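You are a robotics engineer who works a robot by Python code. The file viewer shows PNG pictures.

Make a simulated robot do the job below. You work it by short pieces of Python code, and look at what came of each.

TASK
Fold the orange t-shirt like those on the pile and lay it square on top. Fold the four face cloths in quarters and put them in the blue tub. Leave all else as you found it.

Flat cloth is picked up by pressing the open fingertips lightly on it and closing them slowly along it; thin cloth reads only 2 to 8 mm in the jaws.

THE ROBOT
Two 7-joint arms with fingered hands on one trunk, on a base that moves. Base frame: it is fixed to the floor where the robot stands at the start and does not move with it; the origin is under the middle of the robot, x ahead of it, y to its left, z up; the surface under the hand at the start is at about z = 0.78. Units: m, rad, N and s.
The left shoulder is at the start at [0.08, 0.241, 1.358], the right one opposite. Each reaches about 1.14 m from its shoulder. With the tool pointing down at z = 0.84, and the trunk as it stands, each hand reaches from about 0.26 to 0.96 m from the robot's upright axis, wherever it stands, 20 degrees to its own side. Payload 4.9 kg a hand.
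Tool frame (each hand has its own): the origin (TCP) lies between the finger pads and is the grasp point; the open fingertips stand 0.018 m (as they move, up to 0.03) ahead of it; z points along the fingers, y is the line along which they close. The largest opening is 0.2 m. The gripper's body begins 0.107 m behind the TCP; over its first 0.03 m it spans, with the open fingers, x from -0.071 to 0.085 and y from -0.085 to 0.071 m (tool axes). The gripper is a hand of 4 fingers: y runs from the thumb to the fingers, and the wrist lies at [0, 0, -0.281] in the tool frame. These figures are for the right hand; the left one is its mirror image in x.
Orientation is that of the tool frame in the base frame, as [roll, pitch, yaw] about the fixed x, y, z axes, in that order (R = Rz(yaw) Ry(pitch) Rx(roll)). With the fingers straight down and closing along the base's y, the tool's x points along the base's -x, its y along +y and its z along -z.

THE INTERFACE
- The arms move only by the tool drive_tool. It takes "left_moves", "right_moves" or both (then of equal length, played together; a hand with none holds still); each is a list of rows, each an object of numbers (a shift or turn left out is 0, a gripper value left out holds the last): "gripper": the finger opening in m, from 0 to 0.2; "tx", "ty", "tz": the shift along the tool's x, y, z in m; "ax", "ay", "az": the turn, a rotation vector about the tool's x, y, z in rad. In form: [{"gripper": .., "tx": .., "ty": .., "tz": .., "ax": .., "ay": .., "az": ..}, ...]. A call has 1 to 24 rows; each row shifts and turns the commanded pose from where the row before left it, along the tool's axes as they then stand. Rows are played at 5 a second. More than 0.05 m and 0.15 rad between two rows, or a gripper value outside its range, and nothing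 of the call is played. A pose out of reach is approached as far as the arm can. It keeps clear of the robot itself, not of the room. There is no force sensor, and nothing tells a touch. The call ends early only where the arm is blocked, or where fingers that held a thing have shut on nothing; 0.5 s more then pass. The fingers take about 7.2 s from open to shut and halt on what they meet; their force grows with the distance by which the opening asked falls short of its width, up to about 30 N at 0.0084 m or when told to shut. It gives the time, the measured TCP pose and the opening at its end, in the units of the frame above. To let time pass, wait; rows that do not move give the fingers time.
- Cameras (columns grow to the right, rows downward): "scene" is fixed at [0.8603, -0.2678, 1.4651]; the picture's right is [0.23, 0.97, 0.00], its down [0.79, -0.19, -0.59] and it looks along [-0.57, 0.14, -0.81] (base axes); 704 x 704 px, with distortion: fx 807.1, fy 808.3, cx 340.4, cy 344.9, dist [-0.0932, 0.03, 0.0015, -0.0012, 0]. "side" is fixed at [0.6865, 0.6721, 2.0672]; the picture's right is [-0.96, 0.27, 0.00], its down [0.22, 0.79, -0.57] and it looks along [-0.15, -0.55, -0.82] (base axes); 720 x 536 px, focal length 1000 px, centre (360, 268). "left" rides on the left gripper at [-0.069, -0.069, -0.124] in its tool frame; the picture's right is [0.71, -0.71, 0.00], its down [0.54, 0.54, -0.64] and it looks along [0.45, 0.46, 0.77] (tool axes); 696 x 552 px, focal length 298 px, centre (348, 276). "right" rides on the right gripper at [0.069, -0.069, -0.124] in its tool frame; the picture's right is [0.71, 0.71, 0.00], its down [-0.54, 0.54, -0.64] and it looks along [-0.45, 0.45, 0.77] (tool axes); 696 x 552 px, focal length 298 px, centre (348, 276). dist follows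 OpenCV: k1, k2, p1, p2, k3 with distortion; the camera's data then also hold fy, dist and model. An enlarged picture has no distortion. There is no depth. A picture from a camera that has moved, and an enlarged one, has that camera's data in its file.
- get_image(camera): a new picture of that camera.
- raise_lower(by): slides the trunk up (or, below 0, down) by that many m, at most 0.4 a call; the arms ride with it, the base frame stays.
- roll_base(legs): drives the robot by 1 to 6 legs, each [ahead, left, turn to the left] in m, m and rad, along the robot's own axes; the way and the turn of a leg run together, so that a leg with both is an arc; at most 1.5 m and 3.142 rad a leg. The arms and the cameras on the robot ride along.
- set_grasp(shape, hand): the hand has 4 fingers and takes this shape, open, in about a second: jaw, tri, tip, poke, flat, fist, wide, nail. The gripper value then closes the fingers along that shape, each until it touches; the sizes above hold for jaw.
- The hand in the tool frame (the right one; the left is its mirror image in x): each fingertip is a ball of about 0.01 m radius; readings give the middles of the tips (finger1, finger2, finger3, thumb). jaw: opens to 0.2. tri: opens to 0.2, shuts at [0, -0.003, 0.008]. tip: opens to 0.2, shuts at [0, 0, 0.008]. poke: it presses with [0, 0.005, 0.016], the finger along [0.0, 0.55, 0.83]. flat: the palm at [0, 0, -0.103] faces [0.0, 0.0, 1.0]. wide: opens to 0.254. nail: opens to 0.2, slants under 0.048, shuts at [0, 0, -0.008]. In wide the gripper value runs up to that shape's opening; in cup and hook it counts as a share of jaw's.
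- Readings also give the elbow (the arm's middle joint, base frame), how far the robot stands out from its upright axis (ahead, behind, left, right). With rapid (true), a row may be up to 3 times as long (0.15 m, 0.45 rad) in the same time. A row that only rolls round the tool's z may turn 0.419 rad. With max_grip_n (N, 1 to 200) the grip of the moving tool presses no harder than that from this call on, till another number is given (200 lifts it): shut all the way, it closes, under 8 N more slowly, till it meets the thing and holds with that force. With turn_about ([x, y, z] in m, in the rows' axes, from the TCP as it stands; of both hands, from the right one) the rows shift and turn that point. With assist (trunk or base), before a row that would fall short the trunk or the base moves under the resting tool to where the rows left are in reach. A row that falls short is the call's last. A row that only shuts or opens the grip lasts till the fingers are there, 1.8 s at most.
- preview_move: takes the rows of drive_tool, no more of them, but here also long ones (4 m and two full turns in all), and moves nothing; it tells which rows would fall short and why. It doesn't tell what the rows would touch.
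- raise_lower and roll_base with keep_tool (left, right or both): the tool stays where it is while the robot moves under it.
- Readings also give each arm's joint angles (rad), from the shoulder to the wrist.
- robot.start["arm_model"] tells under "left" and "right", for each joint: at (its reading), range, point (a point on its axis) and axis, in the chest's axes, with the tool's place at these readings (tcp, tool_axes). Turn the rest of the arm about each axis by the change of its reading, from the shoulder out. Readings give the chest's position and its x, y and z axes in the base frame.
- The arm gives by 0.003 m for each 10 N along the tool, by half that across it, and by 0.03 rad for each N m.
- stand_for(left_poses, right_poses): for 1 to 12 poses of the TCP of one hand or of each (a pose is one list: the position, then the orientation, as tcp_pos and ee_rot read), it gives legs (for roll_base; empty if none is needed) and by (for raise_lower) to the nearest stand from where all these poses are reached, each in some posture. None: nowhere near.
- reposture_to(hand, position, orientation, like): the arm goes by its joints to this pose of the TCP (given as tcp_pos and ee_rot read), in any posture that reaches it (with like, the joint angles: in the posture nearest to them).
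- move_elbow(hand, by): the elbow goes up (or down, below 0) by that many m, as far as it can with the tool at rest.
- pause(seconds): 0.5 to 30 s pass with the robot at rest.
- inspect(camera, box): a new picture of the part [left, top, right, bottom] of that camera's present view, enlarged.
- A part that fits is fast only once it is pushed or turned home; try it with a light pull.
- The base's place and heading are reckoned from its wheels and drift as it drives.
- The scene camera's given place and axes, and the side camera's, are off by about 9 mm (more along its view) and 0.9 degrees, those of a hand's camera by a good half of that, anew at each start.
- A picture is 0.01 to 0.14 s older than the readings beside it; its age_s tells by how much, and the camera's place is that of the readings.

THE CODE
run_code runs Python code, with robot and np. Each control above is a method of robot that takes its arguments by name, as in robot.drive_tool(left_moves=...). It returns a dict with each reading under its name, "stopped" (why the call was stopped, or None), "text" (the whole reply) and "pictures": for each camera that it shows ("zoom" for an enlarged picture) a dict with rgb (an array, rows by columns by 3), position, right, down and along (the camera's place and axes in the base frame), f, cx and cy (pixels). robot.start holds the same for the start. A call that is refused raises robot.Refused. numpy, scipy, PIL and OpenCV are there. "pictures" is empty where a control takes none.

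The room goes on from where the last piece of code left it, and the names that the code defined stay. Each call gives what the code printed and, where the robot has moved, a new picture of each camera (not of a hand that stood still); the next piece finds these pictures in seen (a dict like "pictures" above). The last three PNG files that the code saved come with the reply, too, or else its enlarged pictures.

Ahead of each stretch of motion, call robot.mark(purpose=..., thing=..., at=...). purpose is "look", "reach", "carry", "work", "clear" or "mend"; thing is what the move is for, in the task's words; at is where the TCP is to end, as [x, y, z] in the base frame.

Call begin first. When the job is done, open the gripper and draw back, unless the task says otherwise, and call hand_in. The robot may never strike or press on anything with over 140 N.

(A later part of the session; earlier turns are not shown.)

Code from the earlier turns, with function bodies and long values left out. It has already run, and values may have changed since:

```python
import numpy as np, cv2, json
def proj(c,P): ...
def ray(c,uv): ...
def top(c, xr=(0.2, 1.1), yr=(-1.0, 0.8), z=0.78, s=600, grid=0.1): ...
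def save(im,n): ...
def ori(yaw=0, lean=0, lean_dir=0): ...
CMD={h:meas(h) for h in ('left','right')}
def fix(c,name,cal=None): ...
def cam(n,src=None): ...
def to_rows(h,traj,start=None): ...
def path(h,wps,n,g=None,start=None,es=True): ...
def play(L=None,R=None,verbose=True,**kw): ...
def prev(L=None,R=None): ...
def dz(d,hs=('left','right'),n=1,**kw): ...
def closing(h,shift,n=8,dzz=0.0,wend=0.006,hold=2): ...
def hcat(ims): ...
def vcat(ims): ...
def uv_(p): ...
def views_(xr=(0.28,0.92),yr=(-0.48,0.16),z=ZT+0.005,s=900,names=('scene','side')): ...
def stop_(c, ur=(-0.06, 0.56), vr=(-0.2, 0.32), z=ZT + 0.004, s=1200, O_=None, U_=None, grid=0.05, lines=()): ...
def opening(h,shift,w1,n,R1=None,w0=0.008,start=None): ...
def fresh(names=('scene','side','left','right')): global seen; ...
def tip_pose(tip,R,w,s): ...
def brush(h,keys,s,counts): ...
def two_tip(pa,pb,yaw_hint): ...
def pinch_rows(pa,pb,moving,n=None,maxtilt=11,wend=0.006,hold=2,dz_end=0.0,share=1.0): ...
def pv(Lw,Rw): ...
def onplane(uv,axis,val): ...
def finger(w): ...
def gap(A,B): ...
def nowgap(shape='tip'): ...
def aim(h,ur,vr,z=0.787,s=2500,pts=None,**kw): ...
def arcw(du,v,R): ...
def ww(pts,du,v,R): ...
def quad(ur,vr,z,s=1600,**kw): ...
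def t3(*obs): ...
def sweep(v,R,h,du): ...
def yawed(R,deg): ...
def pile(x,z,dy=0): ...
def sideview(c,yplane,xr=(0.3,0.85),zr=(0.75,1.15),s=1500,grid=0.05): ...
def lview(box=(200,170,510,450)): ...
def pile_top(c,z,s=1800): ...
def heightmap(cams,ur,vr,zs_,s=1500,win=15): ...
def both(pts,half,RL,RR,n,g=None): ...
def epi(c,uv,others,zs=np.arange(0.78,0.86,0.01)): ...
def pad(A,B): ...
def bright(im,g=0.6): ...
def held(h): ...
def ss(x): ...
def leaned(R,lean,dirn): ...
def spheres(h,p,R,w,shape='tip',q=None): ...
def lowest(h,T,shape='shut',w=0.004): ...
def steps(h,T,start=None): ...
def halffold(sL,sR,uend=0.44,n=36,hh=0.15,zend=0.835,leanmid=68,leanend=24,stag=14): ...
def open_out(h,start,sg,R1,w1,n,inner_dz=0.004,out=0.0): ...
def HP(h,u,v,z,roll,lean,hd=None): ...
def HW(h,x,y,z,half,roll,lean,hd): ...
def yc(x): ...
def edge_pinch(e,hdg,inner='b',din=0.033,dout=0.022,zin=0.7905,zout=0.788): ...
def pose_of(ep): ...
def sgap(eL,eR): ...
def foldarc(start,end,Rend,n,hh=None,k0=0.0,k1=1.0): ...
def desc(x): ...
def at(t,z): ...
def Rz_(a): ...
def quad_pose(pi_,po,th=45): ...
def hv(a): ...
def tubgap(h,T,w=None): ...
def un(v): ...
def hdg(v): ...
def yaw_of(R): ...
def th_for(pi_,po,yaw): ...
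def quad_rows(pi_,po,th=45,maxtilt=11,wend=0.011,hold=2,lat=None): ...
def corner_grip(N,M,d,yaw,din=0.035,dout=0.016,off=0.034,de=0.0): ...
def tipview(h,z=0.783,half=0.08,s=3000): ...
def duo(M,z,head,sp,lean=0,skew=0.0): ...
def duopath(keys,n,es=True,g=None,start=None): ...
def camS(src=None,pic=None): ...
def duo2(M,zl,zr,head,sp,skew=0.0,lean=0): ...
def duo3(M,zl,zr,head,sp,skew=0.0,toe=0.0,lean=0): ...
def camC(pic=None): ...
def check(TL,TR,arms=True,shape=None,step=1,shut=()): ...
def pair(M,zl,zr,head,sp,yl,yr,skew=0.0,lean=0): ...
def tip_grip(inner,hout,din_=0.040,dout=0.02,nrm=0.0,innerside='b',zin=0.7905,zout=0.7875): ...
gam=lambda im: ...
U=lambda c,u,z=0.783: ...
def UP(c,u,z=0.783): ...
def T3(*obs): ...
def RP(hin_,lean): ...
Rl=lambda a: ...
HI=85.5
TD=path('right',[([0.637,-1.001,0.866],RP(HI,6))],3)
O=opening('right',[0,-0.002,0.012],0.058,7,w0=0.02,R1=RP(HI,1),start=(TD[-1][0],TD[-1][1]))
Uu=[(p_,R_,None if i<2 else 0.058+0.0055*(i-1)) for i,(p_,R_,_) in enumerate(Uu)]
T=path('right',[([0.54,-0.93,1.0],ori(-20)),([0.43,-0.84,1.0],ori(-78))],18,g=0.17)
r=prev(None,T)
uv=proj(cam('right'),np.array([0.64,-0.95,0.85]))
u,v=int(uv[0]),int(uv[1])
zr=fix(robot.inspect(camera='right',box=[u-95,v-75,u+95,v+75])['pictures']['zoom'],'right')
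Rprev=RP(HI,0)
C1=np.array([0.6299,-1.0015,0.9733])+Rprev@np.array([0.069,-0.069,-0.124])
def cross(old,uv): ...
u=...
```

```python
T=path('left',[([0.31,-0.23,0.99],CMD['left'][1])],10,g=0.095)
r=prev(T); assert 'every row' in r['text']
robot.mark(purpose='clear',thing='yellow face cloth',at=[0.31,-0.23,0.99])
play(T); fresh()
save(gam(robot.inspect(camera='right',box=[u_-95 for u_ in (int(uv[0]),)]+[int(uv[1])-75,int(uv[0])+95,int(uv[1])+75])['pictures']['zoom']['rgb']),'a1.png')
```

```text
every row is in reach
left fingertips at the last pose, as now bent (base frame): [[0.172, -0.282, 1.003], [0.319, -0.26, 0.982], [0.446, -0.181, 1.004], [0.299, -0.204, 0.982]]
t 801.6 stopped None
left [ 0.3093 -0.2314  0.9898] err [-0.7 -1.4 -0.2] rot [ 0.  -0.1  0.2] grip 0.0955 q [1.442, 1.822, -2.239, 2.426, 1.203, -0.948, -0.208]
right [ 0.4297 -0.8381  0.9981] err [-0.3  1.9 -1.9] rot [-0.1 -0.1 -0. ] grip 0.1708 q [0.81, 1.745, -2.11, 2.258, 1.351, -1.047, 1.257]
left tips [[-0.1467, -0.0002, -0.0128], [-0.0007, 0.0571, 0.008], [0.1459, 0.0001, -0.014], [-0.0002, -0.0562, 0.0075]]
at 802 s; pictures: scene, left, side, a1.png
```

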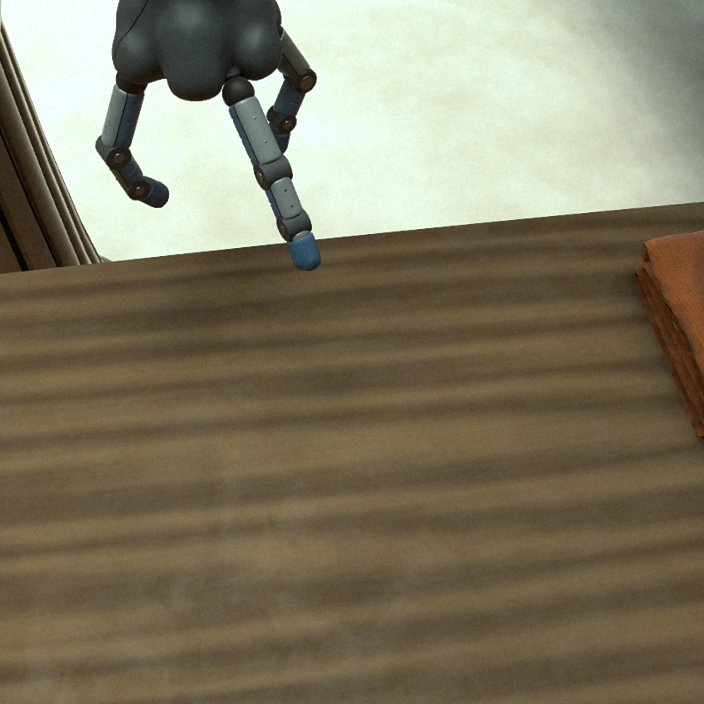

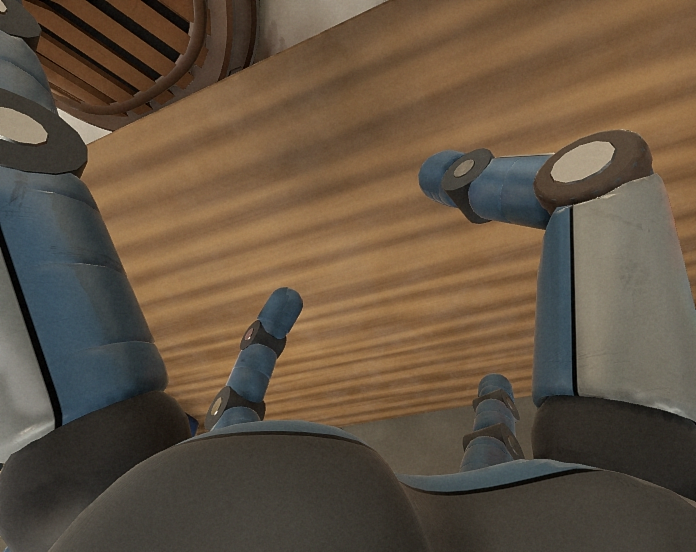

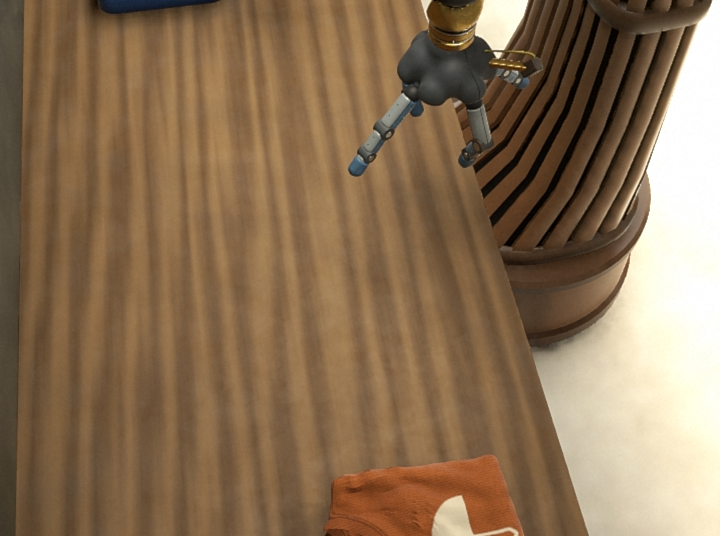

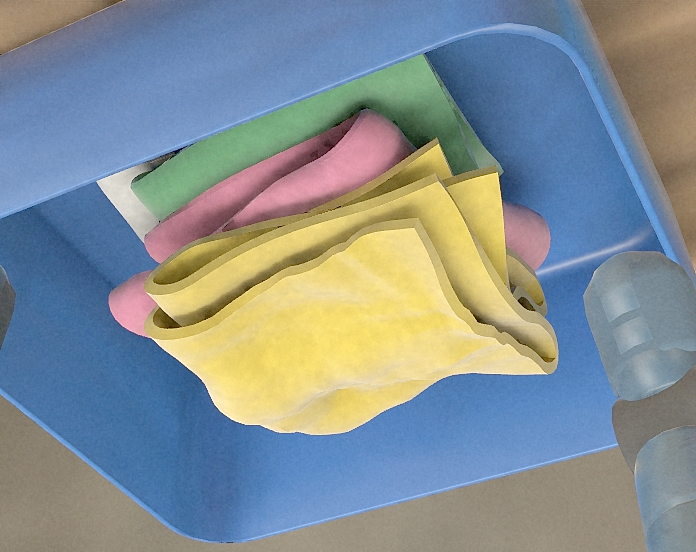

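Request:
hand_in()

```text
Handed in.
```

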